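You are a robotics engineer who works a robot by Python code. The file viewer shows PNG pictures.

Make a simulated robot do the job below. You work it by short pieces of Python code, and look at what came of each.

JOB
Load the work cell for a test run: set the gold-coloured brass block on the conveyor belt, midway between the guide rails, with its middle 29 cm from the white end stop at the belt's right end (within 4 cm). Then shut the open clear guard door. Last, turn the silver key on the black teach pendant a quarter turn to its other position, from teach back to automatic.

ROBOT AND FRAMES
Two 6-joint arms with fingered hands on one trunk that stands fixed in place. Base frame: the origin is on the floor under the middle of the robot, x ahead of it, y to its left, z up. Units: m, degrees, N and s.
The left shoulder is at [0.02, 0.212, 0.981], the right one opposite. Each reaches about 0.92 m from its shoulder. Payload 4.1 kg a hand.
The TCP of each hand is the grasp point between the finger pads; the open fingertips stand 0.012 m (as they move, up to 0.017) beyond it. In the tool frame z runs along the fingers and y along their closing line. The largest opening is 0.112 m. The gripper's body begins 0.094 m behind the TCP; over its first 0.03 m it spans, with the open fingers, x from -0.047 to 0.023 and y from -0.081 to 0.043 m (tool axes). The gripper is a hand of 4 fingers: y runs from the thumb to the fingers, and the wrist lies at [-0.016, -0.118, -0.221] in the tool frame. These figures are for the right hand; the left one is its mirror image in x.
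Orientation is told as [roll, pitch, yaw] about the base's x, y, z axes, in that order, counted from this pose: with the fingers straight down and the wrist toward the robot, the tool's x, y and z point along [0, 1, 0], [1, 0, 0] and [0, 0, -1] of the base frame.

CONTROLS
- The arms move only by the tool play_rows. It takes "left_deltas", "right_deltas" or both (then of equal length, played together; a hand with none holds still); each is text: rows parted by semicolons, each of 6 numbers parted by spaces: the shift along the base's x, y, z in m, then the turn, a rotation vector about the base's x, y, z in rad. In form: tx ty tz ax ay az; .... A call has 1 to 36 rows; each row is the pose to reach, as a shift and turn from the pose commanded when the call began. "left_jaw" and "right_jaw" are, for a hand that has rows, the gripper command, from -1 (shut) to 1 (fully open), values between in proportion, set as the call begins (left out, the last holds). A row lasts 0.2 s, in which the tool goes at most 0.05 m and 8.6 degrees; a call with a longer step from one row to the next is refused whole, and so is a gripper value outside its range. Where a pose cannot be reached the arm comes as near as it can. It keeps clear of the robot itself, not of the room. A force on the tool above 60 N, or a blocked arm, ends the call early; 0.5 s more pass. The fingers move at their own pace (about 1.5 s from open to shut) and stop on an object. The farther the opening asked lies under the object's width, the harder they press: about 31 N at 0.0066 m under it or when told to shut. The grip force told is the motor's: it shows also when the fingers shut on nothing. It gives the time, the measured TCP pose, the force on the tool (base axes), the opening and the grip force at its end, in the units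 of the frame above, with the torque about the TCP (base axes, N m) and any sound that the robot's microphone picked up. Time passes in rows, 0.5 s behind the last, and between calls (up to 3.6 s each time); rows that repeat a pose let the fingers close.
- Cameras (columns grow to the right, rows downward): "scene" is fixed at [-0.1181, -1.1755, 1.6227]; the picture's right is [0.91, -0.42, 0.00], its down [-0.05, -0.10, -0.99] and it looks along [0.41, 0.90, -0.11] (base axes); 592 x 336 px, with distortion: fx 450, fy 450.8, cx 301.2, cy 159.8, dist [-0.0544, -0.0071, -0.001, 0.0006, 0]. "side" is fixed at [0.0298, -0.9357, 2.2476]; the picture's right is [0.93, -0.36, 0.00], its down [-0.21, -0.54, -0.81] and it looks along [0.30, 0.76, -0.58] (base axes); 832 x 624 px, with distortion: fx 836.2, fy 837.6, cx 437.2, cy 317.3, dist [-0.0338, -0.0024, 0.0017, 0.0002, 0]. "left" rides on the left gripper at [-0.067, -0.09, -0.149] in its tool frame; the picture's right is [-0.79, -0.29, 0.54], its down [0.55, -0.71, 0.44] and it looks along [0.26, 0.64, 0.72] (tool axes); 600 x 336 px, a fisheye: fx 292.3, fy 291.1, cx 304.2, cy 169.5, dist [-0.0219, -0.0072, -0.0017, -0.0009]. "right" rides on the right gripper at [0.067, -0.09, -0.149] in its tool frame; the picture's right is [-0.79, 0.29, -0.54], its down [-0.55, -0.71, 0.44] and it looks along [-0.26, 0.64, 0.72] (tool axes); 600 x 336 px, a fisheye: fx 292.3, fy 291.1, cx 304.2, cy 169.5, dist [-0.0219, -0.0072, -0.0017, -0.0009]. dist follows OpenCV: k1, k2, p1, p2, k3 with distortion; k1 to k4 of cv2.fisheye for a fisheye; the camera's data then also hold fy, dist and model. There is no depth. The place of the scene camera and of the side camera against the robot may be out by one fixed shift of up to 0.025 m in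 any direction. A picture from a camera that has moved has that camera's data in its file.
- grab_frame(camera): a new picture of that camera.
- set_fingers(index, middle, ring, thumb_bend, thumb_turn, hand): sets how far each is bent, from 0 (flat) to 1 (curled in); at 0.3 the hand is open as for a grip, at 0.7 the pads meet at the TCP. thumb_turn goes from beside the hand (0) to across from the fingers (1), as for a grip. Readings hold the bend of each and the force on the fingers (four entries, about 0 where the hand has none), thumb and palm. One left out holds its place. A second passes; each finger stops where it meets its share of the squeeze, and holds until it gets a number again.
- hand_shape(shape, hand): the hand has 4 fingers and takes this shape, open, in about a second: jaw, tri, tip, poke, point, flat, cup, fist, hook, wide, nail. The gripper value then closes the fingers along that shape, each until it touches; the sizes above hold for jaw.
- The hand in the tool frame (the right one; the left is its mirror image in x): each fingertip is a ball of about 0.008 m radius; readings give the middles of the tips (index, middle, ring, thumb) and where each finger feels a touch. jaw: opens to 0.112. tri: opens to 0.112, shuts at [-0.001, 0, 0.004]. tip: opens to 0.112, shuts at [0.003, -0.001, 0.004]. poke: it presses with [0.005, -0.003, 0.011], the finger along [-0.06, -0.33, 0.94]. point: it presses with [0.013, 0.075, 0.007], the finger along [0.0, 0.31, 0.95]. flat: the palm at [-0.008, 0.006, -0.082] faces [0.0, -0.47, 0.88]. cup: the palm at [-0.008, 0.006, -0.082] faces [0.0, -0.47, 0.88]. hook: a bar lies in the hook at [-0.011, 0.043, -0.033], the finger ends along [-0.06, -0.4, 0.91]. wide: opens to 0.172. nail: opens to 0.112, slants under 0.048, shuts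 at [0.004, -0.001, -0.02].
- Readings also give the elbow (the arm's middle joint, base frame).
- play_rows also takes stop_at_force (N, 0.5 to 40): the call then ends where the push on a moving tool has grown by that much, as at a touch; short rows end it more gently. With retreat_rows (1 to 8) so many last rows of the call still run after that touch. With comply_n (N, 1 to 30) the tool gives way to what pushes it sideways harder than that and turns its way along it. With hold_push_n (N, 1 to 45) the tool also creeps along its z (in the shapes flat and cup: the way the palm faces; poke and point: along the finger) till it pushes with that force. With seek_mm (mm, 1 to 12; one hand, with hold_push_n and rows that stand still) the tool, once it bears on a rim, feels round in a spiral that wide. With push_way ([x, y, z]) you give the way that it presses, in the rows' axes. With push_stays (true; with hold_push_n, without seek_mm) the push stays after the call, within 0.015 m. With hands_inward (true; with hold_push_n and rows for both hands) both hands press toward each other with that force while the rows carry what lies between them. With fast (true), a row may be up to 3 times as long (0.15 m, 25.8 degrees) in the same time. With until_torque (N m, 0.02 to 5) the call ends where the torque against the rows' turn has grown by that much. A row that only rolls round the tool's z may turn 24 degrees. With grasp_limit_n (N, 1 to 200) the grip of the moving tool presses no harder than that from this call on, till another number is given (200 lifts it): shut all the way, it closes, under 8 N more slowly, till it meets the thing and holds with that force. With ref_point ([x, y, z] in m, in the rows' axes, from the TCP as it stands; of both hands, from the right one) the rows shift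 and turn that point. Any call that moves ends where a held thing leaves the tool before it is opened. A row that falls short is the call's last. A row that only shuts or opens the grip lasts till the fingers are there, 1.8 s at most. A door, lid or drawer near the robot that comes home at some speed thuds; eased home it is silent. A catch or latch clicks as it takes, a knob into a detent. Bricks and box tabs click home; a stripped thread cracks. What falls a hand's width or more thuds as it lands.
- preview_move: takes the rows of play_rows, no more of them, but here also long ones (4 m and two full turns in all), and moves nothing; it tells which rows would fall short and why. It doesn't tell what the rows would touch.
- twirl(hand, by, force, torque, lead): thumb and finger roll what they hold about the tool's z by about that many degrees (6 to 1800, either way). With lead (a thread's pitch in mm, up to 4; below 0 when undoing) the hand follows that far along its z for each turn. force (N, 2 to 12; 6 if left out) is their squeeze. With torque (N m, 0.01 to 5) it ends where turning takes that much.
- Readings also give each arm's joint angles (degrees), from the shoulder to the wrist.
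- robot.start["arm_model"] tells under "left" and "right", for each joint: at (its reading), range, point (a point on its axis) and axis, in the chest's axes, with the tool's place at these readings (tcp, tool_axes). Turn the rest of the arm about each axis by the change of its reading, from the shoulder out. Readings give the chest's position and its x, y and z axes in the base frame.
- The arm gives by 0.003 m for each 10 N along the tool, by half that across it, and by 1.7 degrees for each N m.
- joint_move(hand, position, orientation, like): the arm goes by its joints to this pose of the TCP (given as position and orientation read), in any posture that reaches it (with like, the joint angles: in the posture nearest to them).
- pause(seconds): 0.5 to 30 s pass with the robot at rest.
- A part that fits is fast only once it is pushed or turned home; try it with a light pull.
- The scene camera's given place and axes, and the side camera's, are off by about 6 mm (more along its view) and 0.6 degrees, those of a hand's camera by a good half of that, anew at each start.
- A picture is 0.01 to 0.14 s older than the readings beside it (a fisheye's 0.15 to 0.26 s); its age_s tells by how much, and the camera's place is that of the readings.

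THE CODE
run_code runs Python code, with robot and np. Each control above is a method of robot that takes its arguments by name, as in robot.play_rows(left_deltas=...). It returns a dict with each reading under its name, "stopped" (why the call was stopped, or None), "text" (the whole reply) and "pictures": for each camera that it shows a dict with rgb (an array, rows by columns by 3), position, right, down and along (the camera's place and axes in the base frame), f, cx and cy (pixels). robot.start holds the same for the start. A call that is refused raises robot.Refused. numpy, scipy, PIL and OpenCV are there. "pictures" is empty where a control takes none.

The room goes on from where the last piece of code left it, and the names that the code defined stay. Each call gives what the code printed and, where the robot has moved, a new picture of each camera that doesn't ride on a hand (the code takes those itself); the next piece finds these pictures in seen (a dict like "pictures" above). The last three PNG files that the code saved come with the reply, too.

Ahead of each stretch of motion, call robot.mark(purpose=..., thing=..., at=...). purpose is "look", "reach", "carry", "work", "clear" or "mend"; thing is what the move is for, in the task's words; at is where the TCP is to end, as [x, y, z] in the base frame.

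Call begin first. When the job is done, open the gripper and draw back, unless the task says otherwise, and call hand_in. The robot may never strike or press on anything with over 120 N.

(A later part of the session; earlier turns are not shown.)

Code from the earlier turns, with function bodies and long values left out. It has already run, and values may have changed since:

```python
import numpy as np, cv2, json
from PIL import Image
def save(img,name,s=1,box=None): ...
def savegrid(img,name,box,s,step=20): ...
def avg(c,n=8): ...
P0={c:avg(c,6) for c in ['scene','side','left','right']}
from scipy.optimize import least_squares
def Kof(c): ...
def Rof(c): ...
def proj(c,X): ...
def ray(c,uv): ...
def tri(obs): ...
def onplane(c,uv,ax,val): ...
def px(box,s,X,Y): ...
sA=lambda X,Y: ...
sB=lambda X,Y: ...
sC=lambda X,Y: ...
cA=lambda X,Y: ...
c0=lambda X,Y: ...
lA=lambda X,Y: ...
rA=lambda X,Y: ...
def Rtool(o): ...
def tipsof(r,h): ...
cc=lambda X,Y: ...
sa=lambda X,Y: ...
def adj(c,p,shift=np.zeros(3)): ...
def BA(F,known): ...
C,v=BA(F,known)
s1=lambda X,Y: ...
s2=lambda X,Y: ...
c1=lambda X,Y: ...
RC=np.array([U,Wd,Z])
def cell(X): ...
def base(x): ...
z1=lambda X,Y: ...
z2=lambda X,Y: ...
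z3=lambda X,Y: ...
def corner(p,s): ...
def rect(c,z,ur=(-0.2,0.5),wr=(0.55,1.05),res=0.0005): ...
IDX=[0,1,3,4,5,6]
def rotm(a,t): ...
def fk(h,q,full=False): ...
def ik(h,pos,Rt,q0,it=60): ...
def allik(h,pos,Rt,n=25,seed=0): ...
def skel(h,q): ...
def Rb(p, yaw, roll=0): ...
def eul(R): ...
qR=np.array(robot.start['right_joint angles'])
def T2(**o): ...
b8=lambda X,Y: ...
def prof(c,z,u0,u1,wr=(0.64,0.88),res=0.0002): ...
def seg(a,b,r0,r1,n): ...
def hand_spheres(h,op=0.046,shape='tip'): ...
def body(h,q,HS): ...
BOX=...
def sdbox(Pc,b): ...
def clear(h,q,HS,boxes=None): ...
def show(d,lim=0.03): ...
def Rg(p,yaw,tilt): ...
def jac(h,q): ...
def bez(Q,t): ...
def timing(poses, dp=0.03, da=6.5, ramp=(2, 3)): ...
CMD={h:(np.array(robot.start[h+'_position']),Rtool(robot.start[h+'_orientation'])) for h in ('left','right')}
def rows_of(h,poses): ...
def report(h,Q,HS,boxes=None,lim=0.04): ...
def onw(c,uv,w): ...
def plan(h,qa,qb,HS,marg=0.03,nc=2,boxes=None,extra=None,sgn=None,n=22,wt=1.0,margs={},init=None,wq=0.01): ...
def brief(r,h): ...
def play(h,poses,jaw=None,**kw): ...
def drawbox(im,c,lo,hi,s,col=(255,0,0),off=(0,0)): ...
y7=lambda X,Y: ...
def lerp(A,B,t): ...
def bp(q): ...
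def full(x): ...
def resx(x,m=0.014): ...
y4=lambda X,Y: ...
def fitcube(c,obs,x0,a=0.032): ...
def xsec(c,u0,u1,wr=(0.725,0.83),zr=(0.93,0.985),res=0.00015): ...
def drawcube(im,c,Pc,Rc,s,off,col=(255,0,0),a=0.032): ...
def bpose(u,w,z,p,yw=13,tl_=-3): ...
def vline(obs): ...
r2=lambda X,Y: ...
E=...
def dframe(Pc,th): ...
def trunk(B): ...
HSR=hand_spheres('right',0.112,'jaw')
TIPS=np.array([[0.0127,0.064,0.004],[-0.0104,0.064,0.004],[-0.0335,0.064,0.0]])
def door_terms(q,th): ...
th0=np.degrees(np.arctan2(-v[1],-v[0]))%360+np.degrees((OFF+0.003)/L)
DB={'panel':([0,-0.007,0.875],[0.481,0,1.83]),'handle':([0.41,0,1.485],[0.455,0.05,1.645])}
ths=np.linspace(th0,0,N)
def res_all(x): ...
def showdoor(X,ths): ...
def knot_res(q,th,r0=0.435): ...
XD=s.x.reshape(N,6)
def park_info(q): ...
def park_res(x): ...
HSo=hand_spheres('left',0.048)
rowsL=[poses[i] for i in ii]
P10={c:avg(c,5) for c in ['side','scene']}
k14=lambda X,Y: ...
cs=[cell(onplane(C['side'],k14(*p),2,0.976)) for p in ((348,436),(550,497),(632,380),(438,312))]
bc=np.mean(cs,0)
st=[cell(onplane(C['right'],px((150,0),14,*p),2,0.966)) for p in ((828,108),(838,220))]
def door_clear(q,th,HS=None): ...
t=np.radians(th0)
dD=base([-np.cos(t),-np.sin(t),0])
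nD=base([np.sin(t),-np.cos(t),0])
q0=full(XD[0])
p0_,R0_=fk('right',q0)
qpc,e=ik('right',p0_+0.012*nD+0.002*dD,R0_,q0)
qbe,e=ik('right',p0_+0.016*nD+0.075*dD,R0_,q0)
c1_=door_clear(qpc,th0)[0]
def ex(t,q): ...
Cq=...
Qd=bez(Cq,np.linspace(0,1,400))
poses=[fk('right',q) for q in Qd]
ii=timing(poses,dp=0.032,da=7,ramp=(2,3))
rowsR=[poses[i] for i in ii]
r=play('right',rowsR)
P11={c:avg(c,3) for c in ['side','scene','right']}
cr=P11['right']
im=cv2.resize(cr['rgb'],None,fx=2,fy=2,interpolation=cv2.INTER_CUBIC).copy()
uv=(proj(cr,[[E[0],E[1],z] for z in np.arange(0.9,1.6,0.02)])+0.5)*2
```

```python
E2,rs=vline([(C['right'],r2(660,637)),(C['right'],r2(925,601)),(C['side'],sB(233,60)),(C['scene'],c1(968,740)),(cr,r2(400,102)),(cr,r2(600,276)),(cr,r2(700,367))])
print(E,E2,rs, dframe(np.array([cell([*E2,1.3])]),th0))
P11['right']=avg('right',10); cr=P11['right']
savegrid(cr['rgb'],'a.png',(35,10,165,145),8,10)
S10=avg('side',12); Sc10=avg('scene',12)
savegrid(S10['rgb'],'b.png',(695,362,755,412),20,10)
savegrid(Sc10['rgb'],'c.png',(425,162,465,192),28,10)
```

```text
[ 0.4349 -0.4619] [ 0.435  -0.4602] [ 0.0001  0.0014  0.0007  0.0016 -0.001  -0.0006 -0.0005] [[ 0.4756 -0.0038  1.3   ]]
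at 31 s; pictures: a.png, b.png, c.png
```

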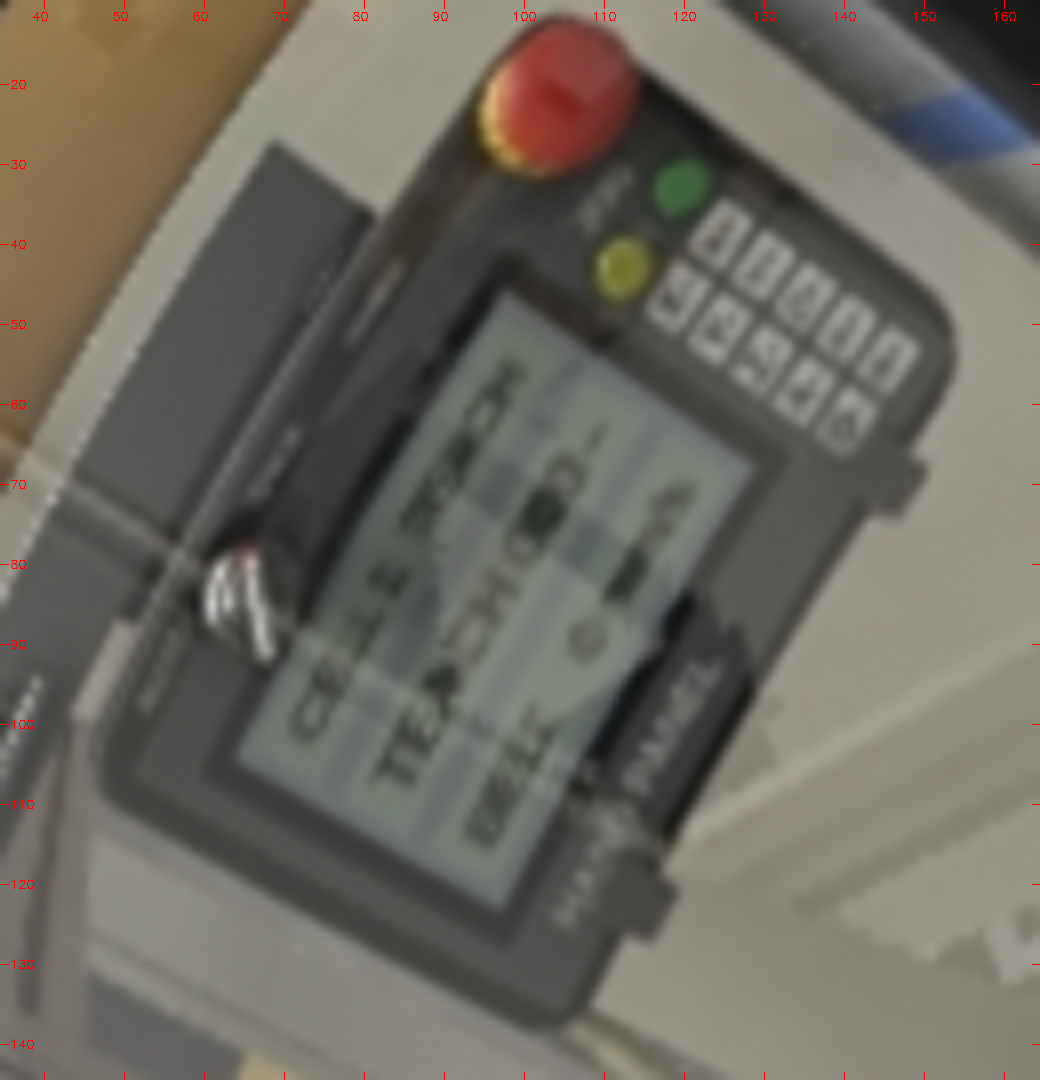

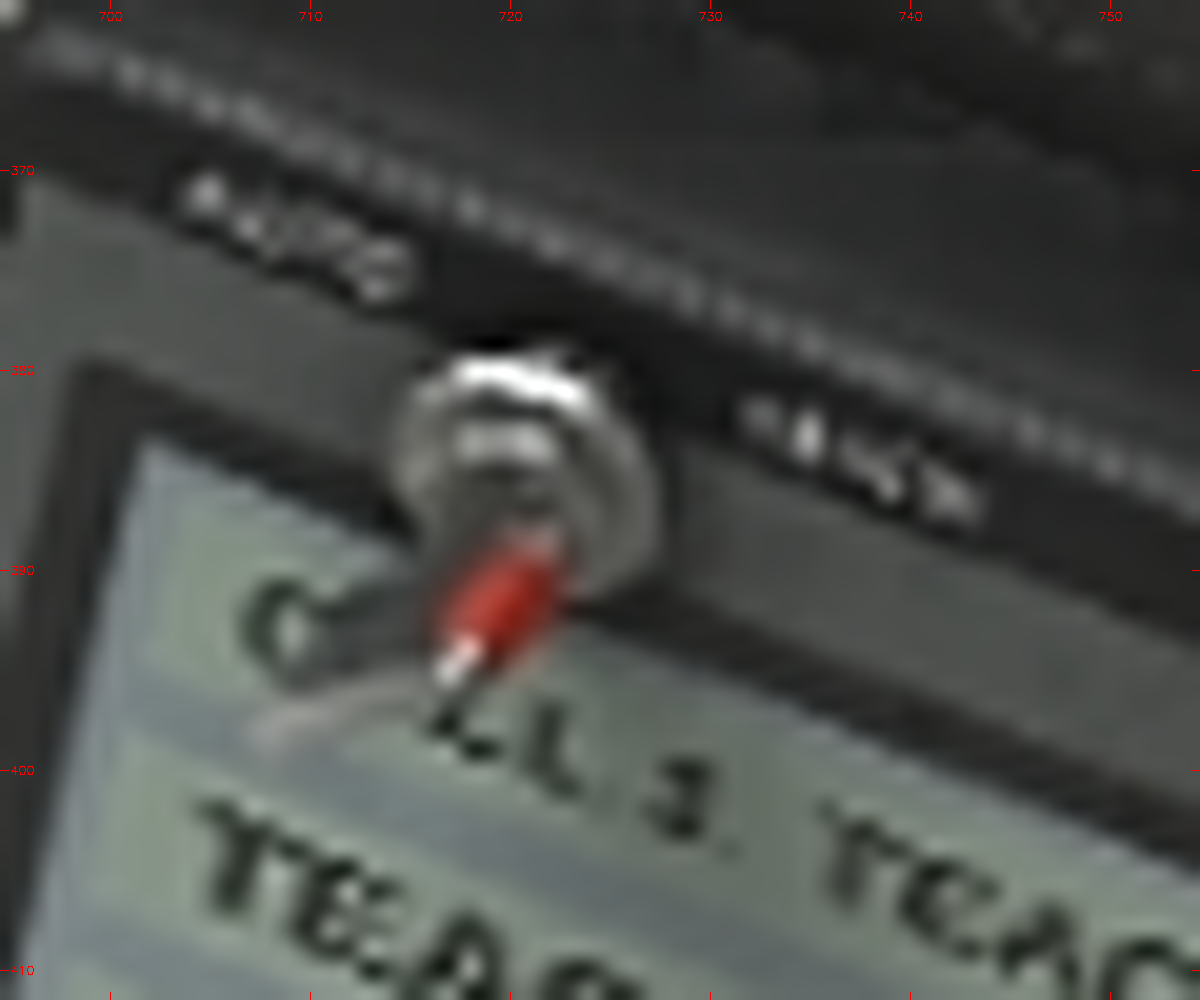

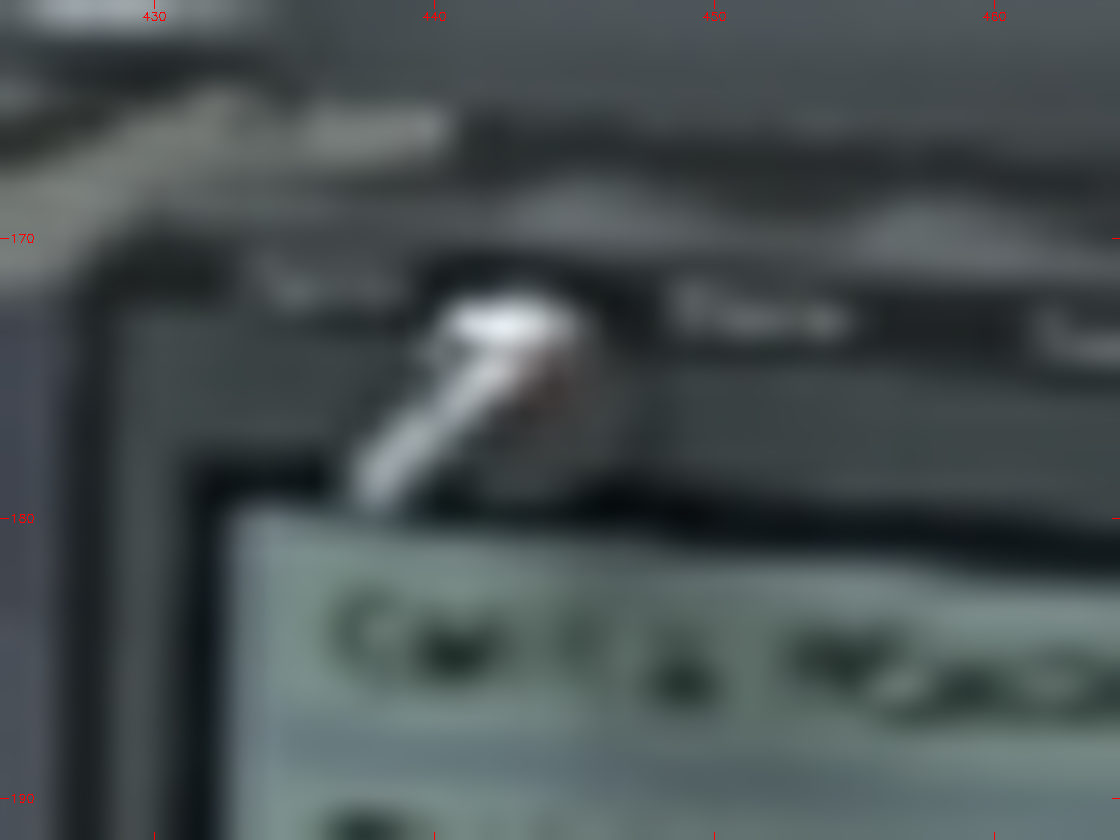

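```python
from scipy.interpolate import CubicSpline
spl=CubicSpline(-ths,XD)
def door_pose(th,gap=0.0):
    q=full(spl(-th)); p,R=fk('right',q); g=door_terms(q,th)['gap']
    t=np.radians(th); n=base([np.sin(t),-np.cos(t),0])
    return (p+n*(gap-g),R)
steps=np.array([0.8,1.5,2.3,3.1,3.8]+[4.3]*17+[4.1,3.8,3.4,3.0,2.5,2.0,1.5,1.0,0.5])
thend=5.0; steps*=(th0-thend)/steps.sum(); tl=th0-np.cumsum(steps)
rowsD=[door_pose(th0,0.008),door_pose(th0,0.003)]+[door_pose(t) for t in tl]
q=np.array(r['right_joint angles']); LB=body('left',np.array(r['left_joint angles']),HSo)[0]; mins=[]
for (p,R),th in zip(rowsD,[th0,th0]+list(tl)):
    q,e=ik('right',p,R,q); t=door_terms(q,th); B=body('right',q,HSR)[0]
    mins.append([th,e,t['gap'],t['rest'],t['trunk'],(np.linalg.norm(B[:,None,:3]-LB[None,:,:3],axis=2)-B[:,None,3]-LB[None,:,3]).min(),np.linalg.det(jac('right',q))*1000])
mins=np.array(mins); print(len(rowsD),steps.max(),mins.min(0),mins.max(0))
pv=robot.preview_move(right_deltas=rows_of('right',rowsD)); print(pv['text'])
if 'every row is in reach' in pv['text']:
    robot.mark(purpose='work',thing='clear guard door',at=door_pose(0)[0].round(3).tolist())
    r=play('right',rowsD)
    P12={c:avg(c,3) for c in ['side','scene','right']}
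    save(P12['right']['rgb'],'a.png',2)
    savegrid(P12['side']['rgb'],'b.png',(300,0,560,500),2.5,20)
```

```text
33 4.4371531233537835 [ 5.      0.     -0.      0.0107  0.0496  0.1092  0.2904] [114.7937   0.       0.008    0.0299   0.1605   0.3138   0.5435]
every row is in reach
right fingertips at the last pose, as now bent (base frame): [[0.425, 0.292, 1.286], [0.442, 0.279, 1.277], [0.457, 0.262, 1.271], [0.34, 0.218, 1.227]]
t 37.7 stopped None
right cell [-0.0125  0.4602  1.2561] pos [0.3863, 0.2504, 1.2561] ori [26.9, -26.2, 35.1] F [-0.1, 0.6, 0.0] T [-0.03, 0.03, 0.0] open 0.112 grip 0.1
q [-60.8, 23.5, 0.0, 88.2, -24.7, 18.6, 42.1] ff [0.1, 0.0, 0.1, 0.0, 0.1, 0.0] tips [[0.0127, 0.0642, 0.0038], [-0.0104, 0.0634, 0.0039], [-0.0335, 0.0641, 0.0], [0.0004, -0.0635, 0.0018]]
right joints allow a turn about the tool's z of [0.0, 0.0]
at 38 s; pictures: scene, side, a.png, b.png
```

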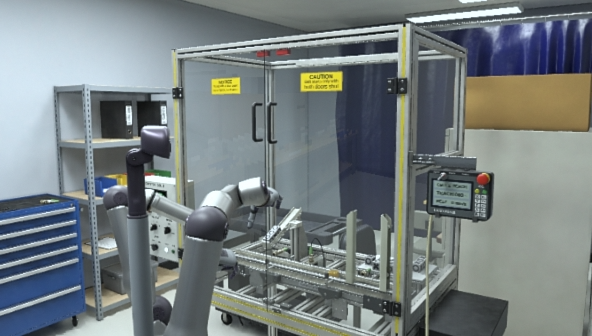

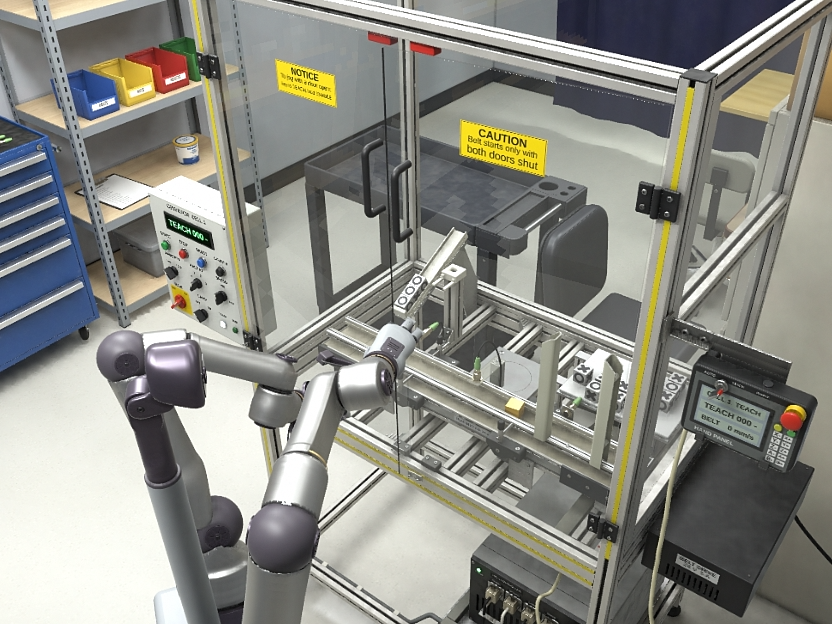

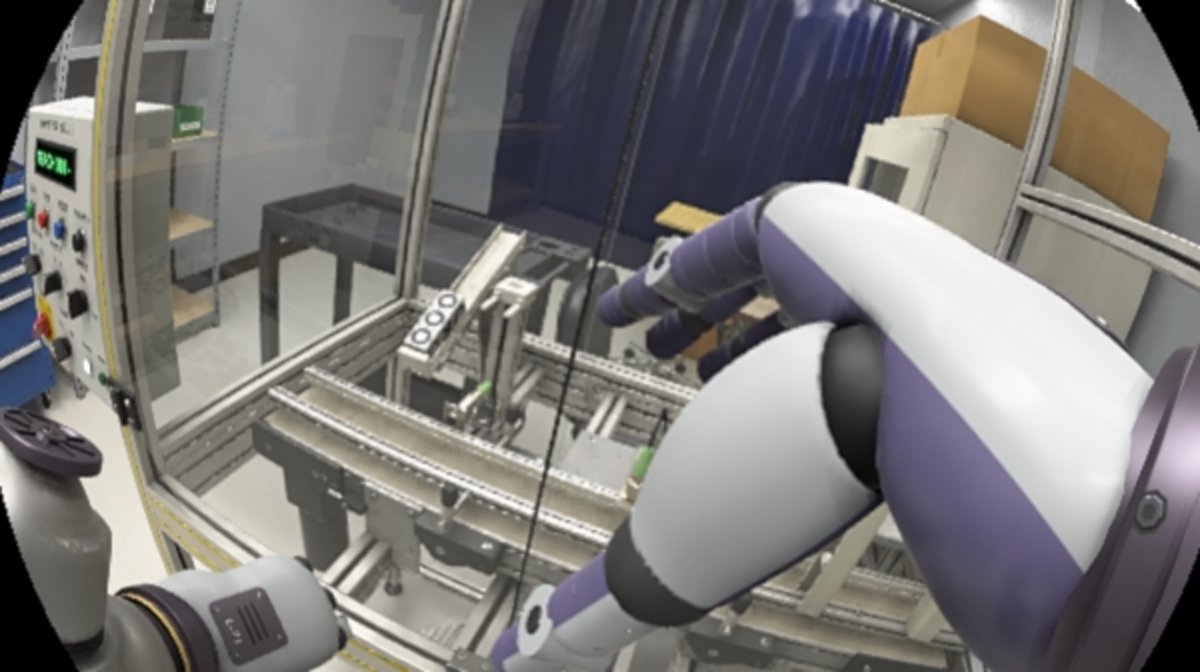

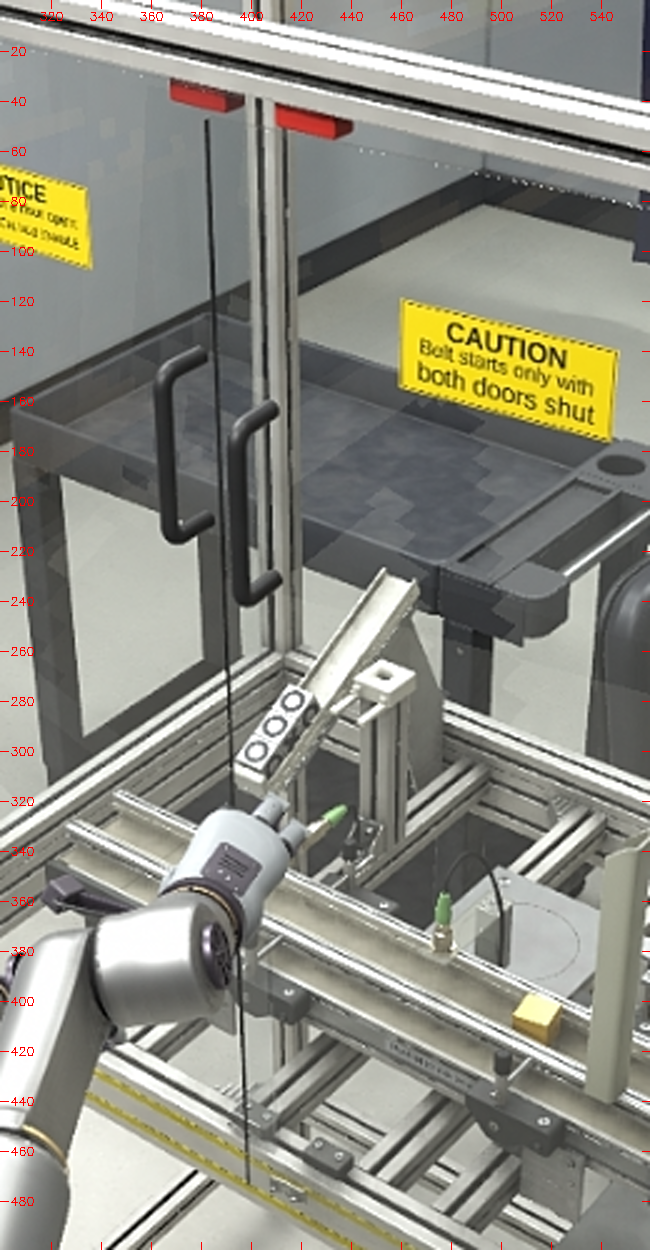

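```python
b25=lambda X,Y:px((300,0),2.5,X,Y)
hb=cell(onplane(C['side'],b25(276,408),2,1.629)); print('handle foot',hb)
rows=[door_pose(t) for t in (4.3,3.5,2.7,1.9,1.2,0.6,0.1,-0.4,-0.9)]
print(robot.preview_move(right_deltas=rows_of('right',rows))['text'])
robot.mark(purpose='work',thing='clear guard door',at=door_pose(0)[0].round(3).tolist())
r=play('right',rows,stop_at_force=8)
print(cell(tipsof(r,'right')))
P13={c:avg(c,4) for c in ['side','scene','right']}
save(P13['right']['rgb'],'a.png',2)
savegrid(P13['side']['rgb'],'b.png',(300,0,560,500),2.5,20)
```

```text
handle foot [0.0035 0.539  1.629 ]
every row is in reach
right fingertips at the last pose, as now bent (base frame): [[0.459, 0.316, 1.285], [0.476, 0.303, 1.278], [0.492, 0.286, 1.273], [0.381, 0.241, 1.218]]
t 40.1 stopped None
right cell [-0.0121  0.5033  1.2525] pos [0.4233, 0.2726, 1.2525] ori [22.8, -30.8, 37.5] F [-4.7, -1.7, 0.3] T [0.0, -0.15, -0.09] open 0.112 grip 0.1
q [-58.8, 28.7, 0.0, 83.9, -28.5, 14.5, 39.8] ff [0.0, 0.0, 5.1, 0.0, 0.1, 0.0] tips [[0.0127, 0.0642, 0.0038], [-0.0104, 0.0634, 0.0039], [-0.0336, 0.0594, 0.0021], [0.0004, -0.0635, 0.0018]]
right_touch [None, None, [-0.0389, 0.0645, 0.0079], None]
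right joints allow a turn about the tool's z of [0.0, 0.0]
heard click
[[-0.031   0.556   1.2866]
 [-0.0103  0.5622  1.2784]
 [ 0.0116  0.5649  1.2701]
 [-0.0075  0.4498  1.2187]]
at 40 s; pictures: scene, side, a.png, b.png
```

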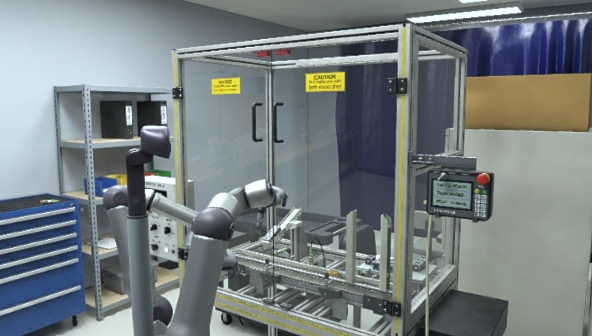

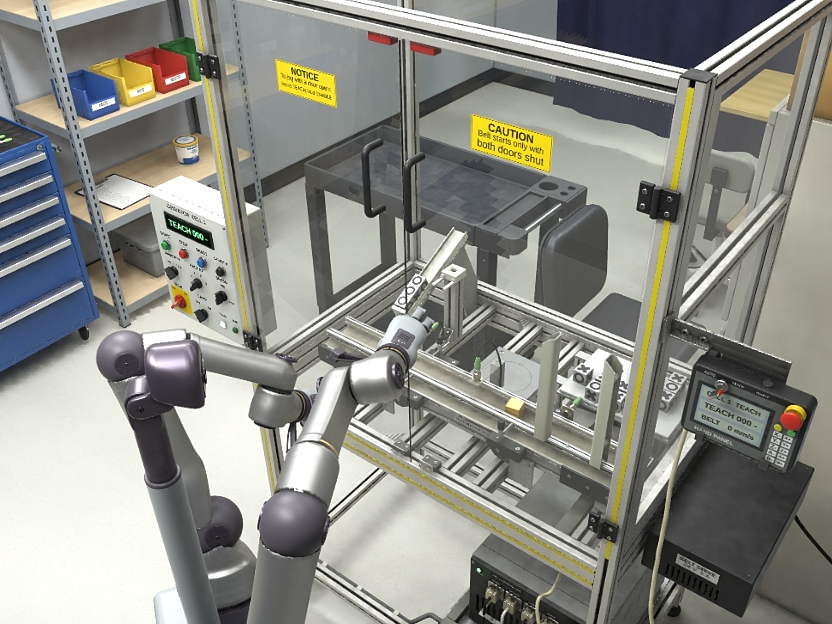

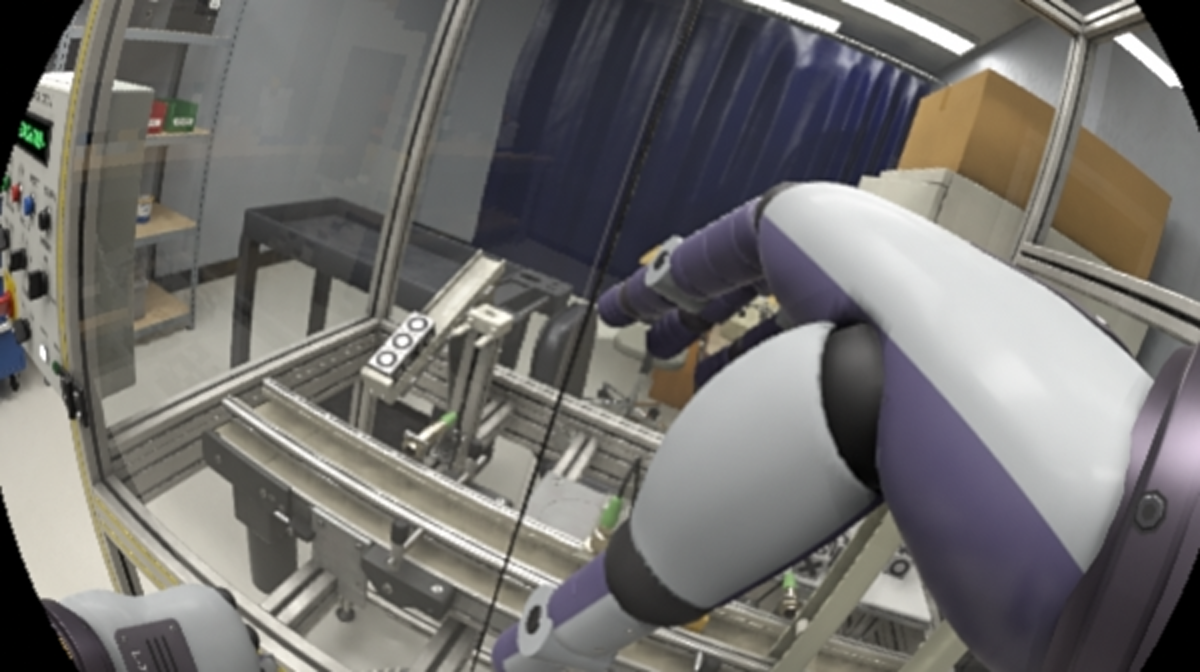

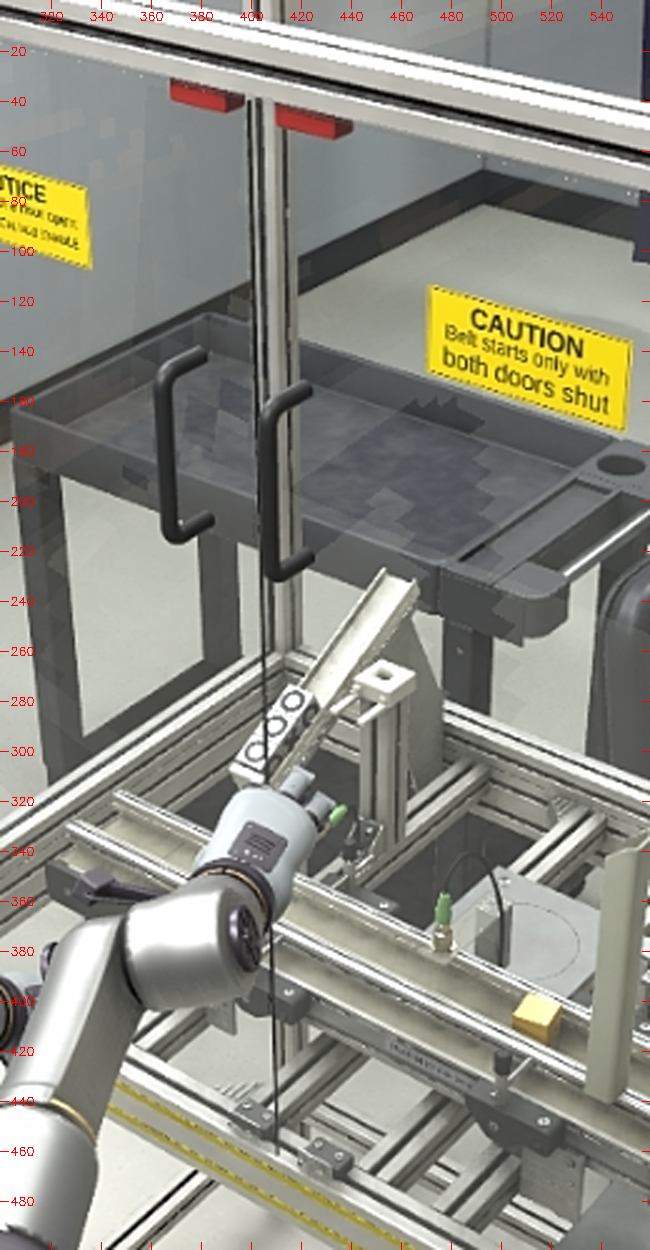

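```python
print('handle feet',cell(onplane(C['side'],b25(205,353),2,1.629)),cell(onplane(C['side'],b25(310,387),2,1.629)))
# refine the right camera's mounting from the first adjustment
dRm=Rof(P0['right'])@Rof(C['right']).T; dpm=Rof(P0['right'])@(C['right']['position']-P0['right']['position'])
def fixR(c):
    c=dict(c); R=Rof(c); c['position']=np.array(c['position'])+R.T@dpm; R2=dRm.T@R
    c['right'],c['down'],c['along']=R2; return c
r8=lambda X,Y:px((35,10),8,X,Y); c6=lambda X,Y:px((320,140),6,X,Y); s20=lambda X,Y:px((695,362),20,X,Y); c28=lambda X,Y:px((425,162),28,X,Y)
KF={'TL':dict(side=s20(148,438),scene=c6(679,238),r=r8(236,762)),'TR':dict(side=sB(750,561),scene=c6(908,257),r=r8(504,290)),'BR':dict(side=sB(697,737),scene=c6(900,418),r=r8(755,468)),'BL':dict(side=sB(368,597),scene=c6(675,393),r=r8(500,910)),
'yellow':dict(side=sB(789,636),scene=c6(942,306),r=r8(622,268)),'green':dict(side=sB(856,667),scene=c6(987,311),r=r8(680,187)),
'bow_hi':dict(side=s20(455,665),scene=c28(510,365),r=r8(247,555)),'bow_lo':dict(side=s20(255,745),scene=c28(368,497),r=r8(268,658)),'bezel':dict(side=s20(528,480),scene=c28(522,405),r=r8(245,592))}
for nm,cam in (('raw',cr),('fixed',fixR(cr))):
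    C['r']=cam; KW={}
    for k,o in KF.items():
        X,rs=tri([(C[c],np.array(uv)) for c,uv in o.items()]); KW[k]=cell(X); print(nm,k,cell(X),rs.round(1))
```

```text
handle feet [-0.0929  0.579   1.629 ] [0.0013 0.5789 1.629 ]
raw TL [0.5497 0.5607 1.4117] [-1.  -0.6  0.2 -0.9  1.4 -0.6]
raw TR [0.6555 0.5604 1.412 ] [-0.6 -0.7 -0.4 -1.   1.7 -0.3]
raw BR [0.6554 0.564  1.3378] [-0.5 -0.8  0.  -1.7  2.1  0.1]
raw BL [0.5499 0.56   1.3395] [-0.6 -0.6 -0.  -2.1  2.1 -0.1]
raw yellow [0.6723 0.5599 1.3917] [-0.4 -0.6 -0.1 -1.3  1.7  0. ]
raw green [0.6924 0.5592 1.3914] [-0.5 -0.7 -0.1 -1.3  1.8  0. ]
raw bow_hi [0.586  0.523  1.4338] [-0.4 -0.5 -1.  -1.4  1.7 -0.4]
raw bow_lo [0.5727 0.5233 1.4193] [-0.8 -0.7 -0.8 -1.3  1.8 -0.6]
raw bezel [0.5796 0.5546 1.4271] [-0.9 -0.7 -0.4 -2.   2.2 -0.4]
fixed TL [0.5481 0.5672 1.4064] [-1.  -0.5  0.3  0.5  0.4 -0.9]
fixed TR [0.6547 0.5663 1.407 ] [-0.5 -0.6 -0.2  0.4  0.6 -0.6]
fixed BR [0.6546 0.5695 1.3325] [-0.5 -0.6  0.1 -0.2  0.9 -0.3]
fixed BL [0.5483 0.5661 1.3338] [-0.6 -0.5  0.  -0.6  1.  -0.5]
fixed yellow [0.6716 0.5657 1.3867] [-0.4 -0.5 -0.   0.1  0.6 -0.4]
fixed green [0.6919 0.5649 1.3865] [-0.4 -0.6  0.   0.1  0.7 -0.4]
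fixed bow_hi [0.5848 0.5289 1.4289] [-0.3 -0.4 -0.8  0.   0.7 -0.6]
fixed bow_lo [0.5714 0.5293 1.4142] [-0.7 -0.6 -0.6  0.2  0.9 -0.9]
fixed bezel [0.5782 0.561  1.422 ] [-0.8 -0.6 -0.3 -0.5  1.2 -0.7]
at 40 s; pictures: none, as the robot has not moved
```

```python
KEY=np.array([0.579,0.537,1.423])
def Rkey(phi,al,be=0):
    # phi: direction of tool y in the panel plane (from +u toward +z); al: tilt about y; be: tilt about x
    f=np.radians(phi); y=np.array([np.cos(f),0,np.sin(f)]); z=np.array([0,1.,0]); x=np.cross(y,z)
    return RC.T@np.array([x,y,z]).T@rotm([0,1,0],np.radians(al))@rotm([1,0,0],np.radians(be))
PINR=np.array([-0.001,0,0.004])
qn=np.array(r['right_joint angles'])
for al in (20,30,40):
  for be in (-10,0,10):
    R=Rkey(-45,al,be); sols=allik('right',base(KEY)-R@PINR,R,n=10)
    if not sols: print(al,be,'none')
    for q in sols:
        out=[]; q1=q.copy(); dets=[]
        for ph in np.linspace(-45,53,15):
            R=Rkey(ph,al,be); q1,e=ik('right',base(KEY)-R@PINR,R,q1); out.append(np.r_[q1[IDX],e]); dets.append(np.linalg.det(jac('right',q1))*1000)
        out=np.array(out); print(al,be,out[0,:6].round(0),out[7,:6].round(0),out[-1,:6].round(0),'e%.4f'%out[:,6].max(),'det %.2f %.2f'%(min(dets),max(dets)))
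```

```text
20 -10 none
20 0 none
20 10 [ -9.  37.  29. 157. -32. -41.] [ -5.  34.  40. 106.   6. -30.] [  1.  52.   5.  76.  36. -32.] e0.0339 det -0.30 0.26
30 -10 none
30 0 [ -23.   37.   48.  -80.   40. -159.] [  -4.   35.   62. -164.   34. -100.] [  13.   44.   59. -164.   70.  -95.] e0.4280 det 0.38 1.05
30 10 [-13.  35.  34. 129. -28. -11.] [-13.  36.  57.  -0. -29.  79.] [  3.  62.   8. -71. -44. 116.] e0.0212 det -0.62 0.34
30 10 [ -16.   32.   63. -107.   25. -130.] [   2.   35.   62. -164.   36.  -75.] [  18.   41.   66. -164.   76.  -92.] e0.5135 det 0.43 1.18
40 -10 none
40 0 [ -23.   39.   51.  -96.   44. -137.] [  -4.   40.   60. -164.   45.  -92.] [  14.   56.   38. -164.   73.  -82.] e0.4445 det 0.51 0.89
40 0 [-20.  47.  10. 118. -48.  -4.] [-16.  41.  53.  17. -41.  68.] [ -0.  65.  10. -49. -49. 102.] e0.0251 det -0.75 0.28
40 10 [ -16.   34.   64. -121.   34. -112.] [   2.   40.   59. -164.   47.  -75.] [  18.   54.   43. -164.   80.  -79.] e0.5221 det 0.62 0.99
40 10 [-18.  38.  34. 101. -32.  18.] [-12.  41.  55.  -3. -41.  86.] [  2.  55.  30. -56. -58. 101.] e0.0405 det -0.71 -0.21
at 40 s; pictures: none, as the robot has not moved
```

```python
def turn_path(al,be,q0,ph0=-45,ph1=52,n=15,al1=None,K=KEY):
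    out=[]; q1=np.array(q0,float); 
    for t in np.linspace(0,1,n):
        R=Rkey(ph0+(ph1-ph0)*t,al if al1 is None else al+(al1-al)*t,be); q1,e=ik('right',base(K)-R@PINR,R,q1); out.append(np.r_[q1[IDX],e,np.linalg.det(jac('right',q1))*1000])
    return np.array(out)
for al in (25,30,35,40,45,50):
  for be in (0,4,8,12,16):
    qm_,e=ik('right',base(KEY)-Rkey(0,al,be)@PINR,Rkey(0,al,be),[-14,38,0,55,5,-35,75])
    a=turn_path(al,be,qm_,0,-45,8); b=turn_path(al,be,qm_,0,52,9)
    print(al,be,a[-1,:6].round(0),b[-2,:6].round(0),b[-1,:6].round(0),'e %.4f %.4f'%(a[:,6].max(),b[:,6].max()),'det %.2f %.2f'%(a[:,7].max(),b[:,7].max()))
```

```text
25 0 [-15.  41.  17. 140. -47. -28.] [ -5.  43.  50. -32. -44.  74.] [ -3.  47.  44. -40. -46.  78.] e 0.0117 0.0000 det -0.22 -0.32
25 4 [-14.  41.  18. 143. -42. -29.] [ -4.  44.  47. -40. -43.  82.] [ -2.  48.  39. -49. -44.  87.] e 0.0000 0.0000 det -0.22 -0.27
25 8 [-12.  37.  29. 143. -33. -27.] [ -2.  46.  42. -50. -41.  92.] [  1.  55.  23. -65. -41. 105.] e 0.0000 0.0002 det -0.16 -0.00
25 12 [-10.  34.  35. 145. -24. -28.] [  0.  51.  30. -64. -40. 107.] [  1.  51.  30. -67. -43. 104.] e 0.0000 0.0101 det -0.06 -0.16
25 16 [ -8.  33.  41. 150. -16. -31.] [  2.  50.  31. -70. -42. 112.] [  3.  50.  31. -72. -45. 109.] e 0.0095 0.0197 det -0.00 -0.16
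30 0 [-17.  46.   8. 135. -49. -22.] [ -4.  47.  44. -35. -47.  81.] [ -2.  53.  33. -45. -47.  87.] e 0.0018 0.0000 det -0.09 -0.29
30 4 [-16.  40.  23. 131. -39. -16.] [ -3.  49.  39. -44. -46.  89.] [ -0.  58.  21. -56. -44. 100.] e 0.0000 0.0029 det -0.31 0.02
30 8 [-14.  36.  31. 130. -31. -12.] [ -1.  54.  29. -55. -43. 102.] [  1.  53.  29. -58. -47. 100.] e 0.0000 0.0114 det -0.25 -0.15
30 12 [-13.  35.  36. 128. -24. -10.] [  1.  50.  34. -58. -46. 103.] [  2.  50.  34. -62. -49. 100.] e 0.0000 0.0216 det -0.19 -0.27
30 16 [-11.  34.  40. 127. -17.  -8.] [  3.  61.   9. -76. -43. 126.] [  4.  61.   9. -78. -47. 122.] e 0.0000 0.0318 det -0.13 0.34
35 0 [-19.  46.  10. 126. -48. -13.] [ -3.  53.  34. -38. -48.  89.] [ -1.  57.  27. -46. -50.  92.] e 0.0000 0.0088 det -0.14 -0.15
35 4 [-18.  40.  24. 121. -39.  -4.] [ -2.  56.  27. -47. -47.  98.] [  0.  56.  27. -51. -51.  96.] e 0.0000 0.0152 det -0.37 -0.15
35 8 [-17.  37.  32. 116. -32.   2.] [ -0.  53.  32. -51. -49.  99.] [  1.  53.  32. -54. -53.  97.] e 0.0000 0.0237 det -0.35 -0.26
35 12 [-15.  36.  36. 112. -26.   8.] [  1.  50.  39. -53. -51.  99.] [  2.  49.  39. -58. -54.  98.] e 0.0000 0.0345 det -0.30 -0.36
35 16 [-15.  35.  40. 105. -20.  14.] [  3.  60.  14. -69. -48. 119.] [  4.  60.  14. -72. -51. 117.] e 0.0000 0.0394 det -0.25 0.24
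40 0 [-20.  47.  10. 118. -48.  -4.] [ -3.  53.  36. -36. -54.  89.] [ -1.  53.  36. -41. -58.  88.] e 0.0000 0.0254 det -0.17 -0.39
40 4 [-20.  41.  24. 111. -40.   7.] [ -1.  59.  23. -46. -50. 100.] [  0.  59.  23. -50. -54.  99.] e 0.0000 0.0269 det -0.39 -0.04
40 8 [-19.  39.  31. 105. -34.  14.] [  1.  65.  10. -56. -47. 112.] [  2.  64.  10. -59. -51. 110.] e 0.0000 0.0374 det -0.43 0.32
40 12 [-18.  37.  36.  98. -29.  22.] [  2.  57.  25. -55. -53. 107.] [  3.  57.  25. -59. -57. 105.] e 0.0000 0.0416 det -0.40 -0.06
40 16 [-18.  36.  40.  88. -25.  32.] [  3.  56.  26. -59. -55. 110.] [  4.  55.  26. -63. -59. 108.] e 0.0000 0.0498 det -0.37 -0.09
45 0 [-22.  51.   4. 114. -50.   1.] [ -2.  70.   4. -44. -46. 105.] [ -0.  69.   4. -48. -49. 106.] e 0.0000 0.0379 det -0.05 0.43
45 4 [-21.  44.  22. 103. -42.  15.] [ -1.  58.  27. -42. -56.  98.] [  1.  58.  27. -46. -60.  98.] e 0.0000 0.0406 det -0.38 -0.17
45 8 [-21.  41.  30.  96. -37.  24.] [  0.  60.  21. -48. -55. 105.] [  2.  66.   9. -56. -55. 110.] e 0.0000 0.0507 det -0.45 0.34
45 12 [-20.  39.  35.  87. -33.  33.] [  2.  55.  32. -50. -60. 103.] [  3.  54.  32. -54. -63. 101.] e 0.0000 0.0561 det -0.46 0.00
45 16 [-20.  38.  39.  77. -30.  44.] [  3.  54.  32. -55. -61. 106.] [  4.  54.  32. -59. -65. 104.] e 0.0000 0.0640 det -0.45 -0.27
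50 0 [-22.  59.   2. 113. -52.  -0.] [ -2.  71.   3. -41. -49. 106.] [ -1.  55.  37. -39. -66.  92.] e 0.1132 0.0493 det -0.02 0.42
50 4 [-23.  47.  18.  98. -45.  21.] [ -1.  59.  28. -40. -61.  99.] [  1.  59.  28. -44. -65.  99.] e 0.0000 0.0548 det -0.33 -0.20
50 8 [-22.  44.  27.  89. -41.  31.] [  0.  62.  21. -46. -58. 106.] [  2.  61.  21. -51. -63. 105.] e 0.0000 0.0573 det -0.44 0.02
50 12 [-22.  42.  33.  80. -38.  41.] [  2.  59.  27. -49. -63. 106.] [  3.  58.  27. -53. -67. 105.] e 0.0000 0.0699 det -0.49 -0.13
50 16 [-22.  41.  37.  71. -35.  51.] [  3.  54.  36. -51. -67. 104.] [  4.  53.  36. -56. -70. 103.] e 0.0000 0.0794 det -0.50 -0.38
at 40 s; pictures: none, as the robot has not moved
```

```python
AL,BE=26,6
BXR={'doors':([-0.54,0.566,0.87],[0.475,0.61,1.87]),'handles':([-0.107,0.528,1.485],[0.015,0.57,1.645]),'hinge':([0.39,0.555,0.95],[0.47,0.58,1.72]),'pendant':([0.53,0.562,1.305],[0.715,0.62,1.445]),'estop':([0.672,0.535,1.405],[0.71,0.57,1.445]),'key':([0.567,0.525,1.411],[0.591,0.57,1.435]),'cable':([0.52,0.54,0.6],[0.58,0.62,1.31]),'arm':([0.47,0.58,1.44],[0.69,0.62,1.49])}
def hand_tri(op):
    S=hand_spheres('right',op,'jaw'); S=S[~((S[:,0]<-0.03)&(S[:,2]>-0.07))]
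    return np.vstack([S]+seg((-0.033,0.04,-0.065),(-0.033,0.035,-0.042),0.012,0.011,2)+seg((-0.033,0.035,-0.042),(-0.028,-0.018,-0.037),0.011,0.009,4))
HT=hand_tri(0.112)
Rk0=Rkey(-45,AL,BE); Pk0=base(KEY)-Rk0@PINR
qk0,e=ik('right',Pk0,Rk0,[-14,40,0,22,143,-40,-28]); print(e); report('right',[qk0],hand_tri(0.004),BXR)
Pkp=Pk0-0.06*Rk0[:,2]; qkp,e=ik('right',Pkp,Rk0,qk0); print(e); report('right',[qkp],HT,BXR,lim=0.06)
LB=body('left',np.array(r['left_joint angles']),HSo)[0]
Pn,Rn=CMD['right']
for back in ([0.03,-0.06,0.0],[0.06,-0.09,0.01],[0.1,-0.1,0.02]):
    qb,e=ik('right',Pn+base(back),Rn,qn); print(back,e,'det',np.linalg.det(jac('right',qb)))
    for t in np.linspace(0,1,9):
        q=qb+(qkp-qb)*t; B=body('right',q,HT)[0]
        print('   ',q[IDX].round(0),cell(fk('right',q)[0]).round(3),show(clear('right',q,HT,BXR),0.06),'trunk %.3f'%trunk(B))
```

```text
1.1252541295884946e-07
[-13.  38.  25. 140. -36. -25.] [0.579 0.533 1.422] det -0.00032 {'pendant': 11, 'key': -14, 'arm': 38}
1.5512151290881564e-07
[-14.  23.  54. 123. -28.  -5.] [0.565 0.479 1.399] det -0.00050 {'pendant': 59, 'key': 59, 'cable': 58}
[0.03, -0.06, 0.0] 1.1597495934898249e-06 det 0.00017641806070497533
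    [-58.  18.  99. -38.  11.  49.] [0.017 0.445 1.252] {'doors': 52} trunk 0.104
    [-53.  19.  93. -18.   6.  43.] [0.059 0.476 1.285] {'doors': 23} trunk 0.112
    [-47.  19.  88.   2.   1.  36.] [0.116 0.504 1.322] {'doors': -2} trunk 0.112
    [-42.  20.  82.  22.  -4.  29.] [0.187 0.525 1.358] {'doors': -16} trunk 0.112
    [-36.  20.  77.  43.  -8.  22.] [0.269 0.535 1.385] {'doors': -18, 'hinge': 35} trunk 0.113
    [-30.  21.  71.  63. -13.  16.] [0.356 0.534 1.402] {'doors': -7, 'hinge': -18, 'arm': 56} trunk 0.113
    [-25.  22.  65.  83. -18.   9.] [0.438 0.521 1.407] {'doors': 21, 'hinge': 18, 'pendant': 30, 'key': 55, 'arm': 47} trunk 0.115
    [-19.  22.  60. 103. -23.   2.] [0.508 0.502 1.404] {'hinge': 51, 'pendant': 35, 'key': 21, 'cable': 52} trunk 0.116
    [-14.  23.  54. 123. -28.  -5.] [0.565 0.479 1.399] {'pendant': 59, 'key': 59, 'cable': 58} trunk 0.119
[0.06, -0.09, 0.01] 1.2432368388402707e-07 det 0.00023994152243949442
    [-58.  12. 101. -27.  14.  38.] [0.047 0.415 1.262] {} trunk 0.105
    [-52.  14.  95.  -8.   9.  32.] [0.079 0.447 1.295] {'doors': 52} trunk 0.120
    [-47.  15.  89.  11.   4.  27.] [0.128 0.477 1.334] {'doors': 25} trunk 0.119
    [-41.  16.  83.  29.  -2.  22.] [0.193 0.502 1.369] {'doors': 7} trunk 0.118
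    [-36.  18.  77.  48.  -7.  16.] [0.271 0.516 1.397] {'doors': 1, 'hinge': 45} trunk 0.118
    [-30.  19.  72.  67. -12.  11.] [0.354 0.52  1.412] {'doors': 7, 'hinge': -4, 'arm': 60} trunk 0.117
    [-25.  20.  66.  86. -17.   6.] [0.435 0.512 1.416] {'doors': 26, 'hinge': 20, 'pendant': 37, 'key': 58, 'arm': 49} trunk 0.117
    [-19.  21.  60. 104. -22.   1.] [0.506 0.498 1.409] {'hinge': 55, 'pendant': 39, 'key': 19, 'cable': 58} trunk 0.118
    [-14.  23.  54. 123. -28.  -5.] [0.565 0.479 1.399] {'pendant': 59, 'key': 59, 'cable': 58} trunk 0.119
[0.1, -0.1, 0.02] 2.9344013582821285e-07 det 0.0003477527056132543
    [-54.  10.  97. -10.  20.  20.] [0.087 0.405 1.272] {} trunk 0.111
    [-49.  11.  91.   6.  14.  17.] [0.11  0.436 1.308] {} trunk 0.125
    [-44.  13.  86.  23.   8.  13.] [0.151 0.466 1.348] {'doors': 37} trunk 0.123
    [-39.  15.  81.  40.   2.  10.] [0.21  0.49  1.384] {'doors': 19} trunk 0.122
    [-34.  16.  75.  56.  -4.   7.] [0.282 0.506 1.411] {'doors': 12, 'hinge': 43} trunk 0.120
    [-29.  18.  70.  73. -10.   4.] [0.36  0.511 1.425] {'doors': 15, 'hinge': 4, 'arm': 58} trunk 0.119
    [-24.  19.  65.  90. -16.   1.] [0.438 0.506 1.426] {'doors': 32, 'hinge': 26, 'pendant': 40, 'key': 56, 'arm': 50} trunk 0.119
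    [-19.  21.  60. 106. -22.  -2.] [0.507 0.495 1.416] {'hinge': 59, 'pendant': 41, 'key': 16} trunk 0.118
    [-14.  23.  54. 123. -28.  -5.] [0.565 0.479 1.399] {'pendant': 59, 'key': 59, 'cable': 58} trunk 0.119
at 40 s; pictures: none, as the robot has not moved
```

```python
Pkp=Pk0-0.065*Rk0[:,2]; qkp,e=ik('right',Pkp,Rk0,qk0)
HT2=hand_tri(0.04)
def resm(x):
    qm=full(x); out=[]; Ps=[]
    for t in np.linspace(0,1,8):
        q=qm+(qkp-qm)*t; c=clear('right',q,HT,BXR); out+=[200*max(0,0.04-v) for v in c.values()]; Ps.append(fk('right',q)[0])
    out+=list(20*np.diff(np.array(Ps),axis=0).ravel())+list(6*(Ps[0]-Pn))
    out+=list(0.012*(qm-qkp))+list(0.008*(qm-qn))+[max(0,0.0002-np.linalg.det(jac('right',qm)))*3e4]
    return np.array(out)
for x0 in ([-35,10,85,50,14,10],[-25,10,75,90,14,0]):
    s=least_squares(resm,np.array(x0,float),x_scale=10,max_nfev=50); print(s.cost,s.x.round(0))
qm=full(s.x)
for t in np.linspace(0,1,7):
    q=qm+(qkp-qm)*t; report('right',[q],HT,BXR,lim=0.06)
qb,e=ik('right',Pn+base([0.003,-0.02,0]),Rn,qn)
Cq=plan('right',qn,qm,HSR,marg=0.06,nc=2,boxes=BXR,sgn=1,init=[qn+(qb-qn)*4,(qn+qm)/2+[0,-10,0,5,0,5,0]],wq=0.012,n=24,extra=lambda t,q:[300*max(0,min(0.06,t*0.35)-clear('right',q,HSR,{'doors':BXR['doors']})['doors']-0.006)])
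Qd=bez(Cq,np.linspace(0,1,400)); poses=[fk('right',q) for q in Qd]; ii=timing(poses,dp=0.035,da=7,ramp=(2,2))
print('rows'); report('right',Qd[ii],HSR,BXR,lim=0.07); print(min(trunk(body('right',q,HSR)[0]) for q in Qd[ii]))
rowsK=[poses[i] for i in ii]; print(robot.preview_move(right_deltas=rows_of('right',rowsK))['text'])
```

```text
4.925859494026333 [-17.  10.  88.  89.  11.   9.]
4.925859490328817 [-17.  10.  88.  89.  11.   9.]
[-17.  10.  88.  89.  11.   9.] [0.365 0.458 1.341] det 0.00020 {'doors': 59, 'hinge': 48}
[-16.  12.  82.  94.   4.   7.] [0.406 0.469 1.362] det 0.00008 {'doors': 52, 'hinge': 41}
[-16.  14.  77. 100.  -2.   5.] [0.445 0.476 1.379] det -0.00005 {'doors': 52, 'hinge': 43, 'pendant': 57, 'cable': 47}
[-15.  16.  72. 105.  -8.   3.] [0.481 0.479 1.39 ] det -0.00018 {'pendant': 48, 'key': 45, 'cable': 47}
[-15.  18.  66. 111. -15.   1.] [0.513 0.479 1.397] det -0.00031 {'pendant': 52, 'key': 40, 'cable': 52}
[-14.  20.  61. 116. -21.  -1.] [0.541 0.477 1.399] det -0.00041 {'pendant': 58, 'key': 48, 'cable': 54}
[-14.  22.  56. 122. -27.  -3.] [0.563 0.475 1.397] det -0.00050 {'cable': 59}
rows
[-60.  28.  84. -28.  15.  40.] [-0.016  0.495  1.26 ] det 0.00027 {'doors': -4}
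[-61.  25.  85. -28.  17.  39.] [-0.02   0.476  1.274] det 0.00030 {'doors': 14}
[-62.  22.  86. -25.  19.  39.] [-0.012  0.45   1.291] det 0.00036 {'doors': 41}
[-61.  18.  87. -21.  23.  37.] [0.014 0.43  1.301] det 0.00043 {'doors': 60}
[-59.  15.  87. -15.  26.  36.] [0.045 0.419 1.302] det 0.00048 {}
[-55.  13.  87.  -9.  29.  34.] [0.078 0.411 1.3  ] det 0.00052 {}
[-51.  11.  87.  -2.  31.  33.] [0.107 0.406 1.297] det 0.00055 {}
[-47.  10.  87.   5.  33.  31.] [0.132 0.402 1.295] det 0.00057 {}
[-43.   9.  86.  12.  34.  29.] [0.155 0.399 1.295] det 0.00059 {}
[-39.   8.  86.  19.  35.  27.] [0.176 0.398 1.298] det 0.00060 {}
[-35.   7.  86.  27.  35.  25.] [0.195 0.399 1.303] det 0.00060 {}
[-31.   7.  85.  34.  34.  24.] [0.214 0.402 1.31 ] det 0.00059 {}
[-28.   7.  85.  41.  33.  22.] [0.233 0.406 1.319] det 0.00058 {}
[-25.   7.  85.  48.  32.  20.] [0.253 0.411 1.328] det 0.00056 {}
[-22.   7.  85.  55.  30.  18.] [0.272 0.417 1.337] det 0.00053 {}
[-20.   7.  85.  62.  27.  16.] [0.293 0.425 1.345] det 0.00049 {}
[-18.   8.  86.  69.  24.  14.] [0.314 0.432 1.35 ] det 0.00044 {}
[-17.   8.  86.  75.  20.  12.] [0.333 0.44  1.352] det 0.00038 {'doors': 69, 'hinge': 60}
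[-17.   9.  87.  82.  16.  10.] [0.351 0.449 1.349] det 0.00029 {'doors': 63, 'hinge': 52}
[-17.   9.  87.  87.  12.   9.] [0.361 0.455 1.344] det 0.00023 {'doors': 59, 'hinge': 48}
[-17.  10.  88.  89.  11.   9.] [0.365 0.458 1.341] det 0.00020 {'doors': 57, 'hinge': 46}
0.07817459557593257
every row is in reach
right fingertips at the last pose, as now bent (base frame): [[0.64, -0.097, 1.333], [0.637, -0.088, 1.312], [0.628, -0.079, 1.292], [0.525, -0.051, 1.363]]
at 40 s; pictures: scene, side
```

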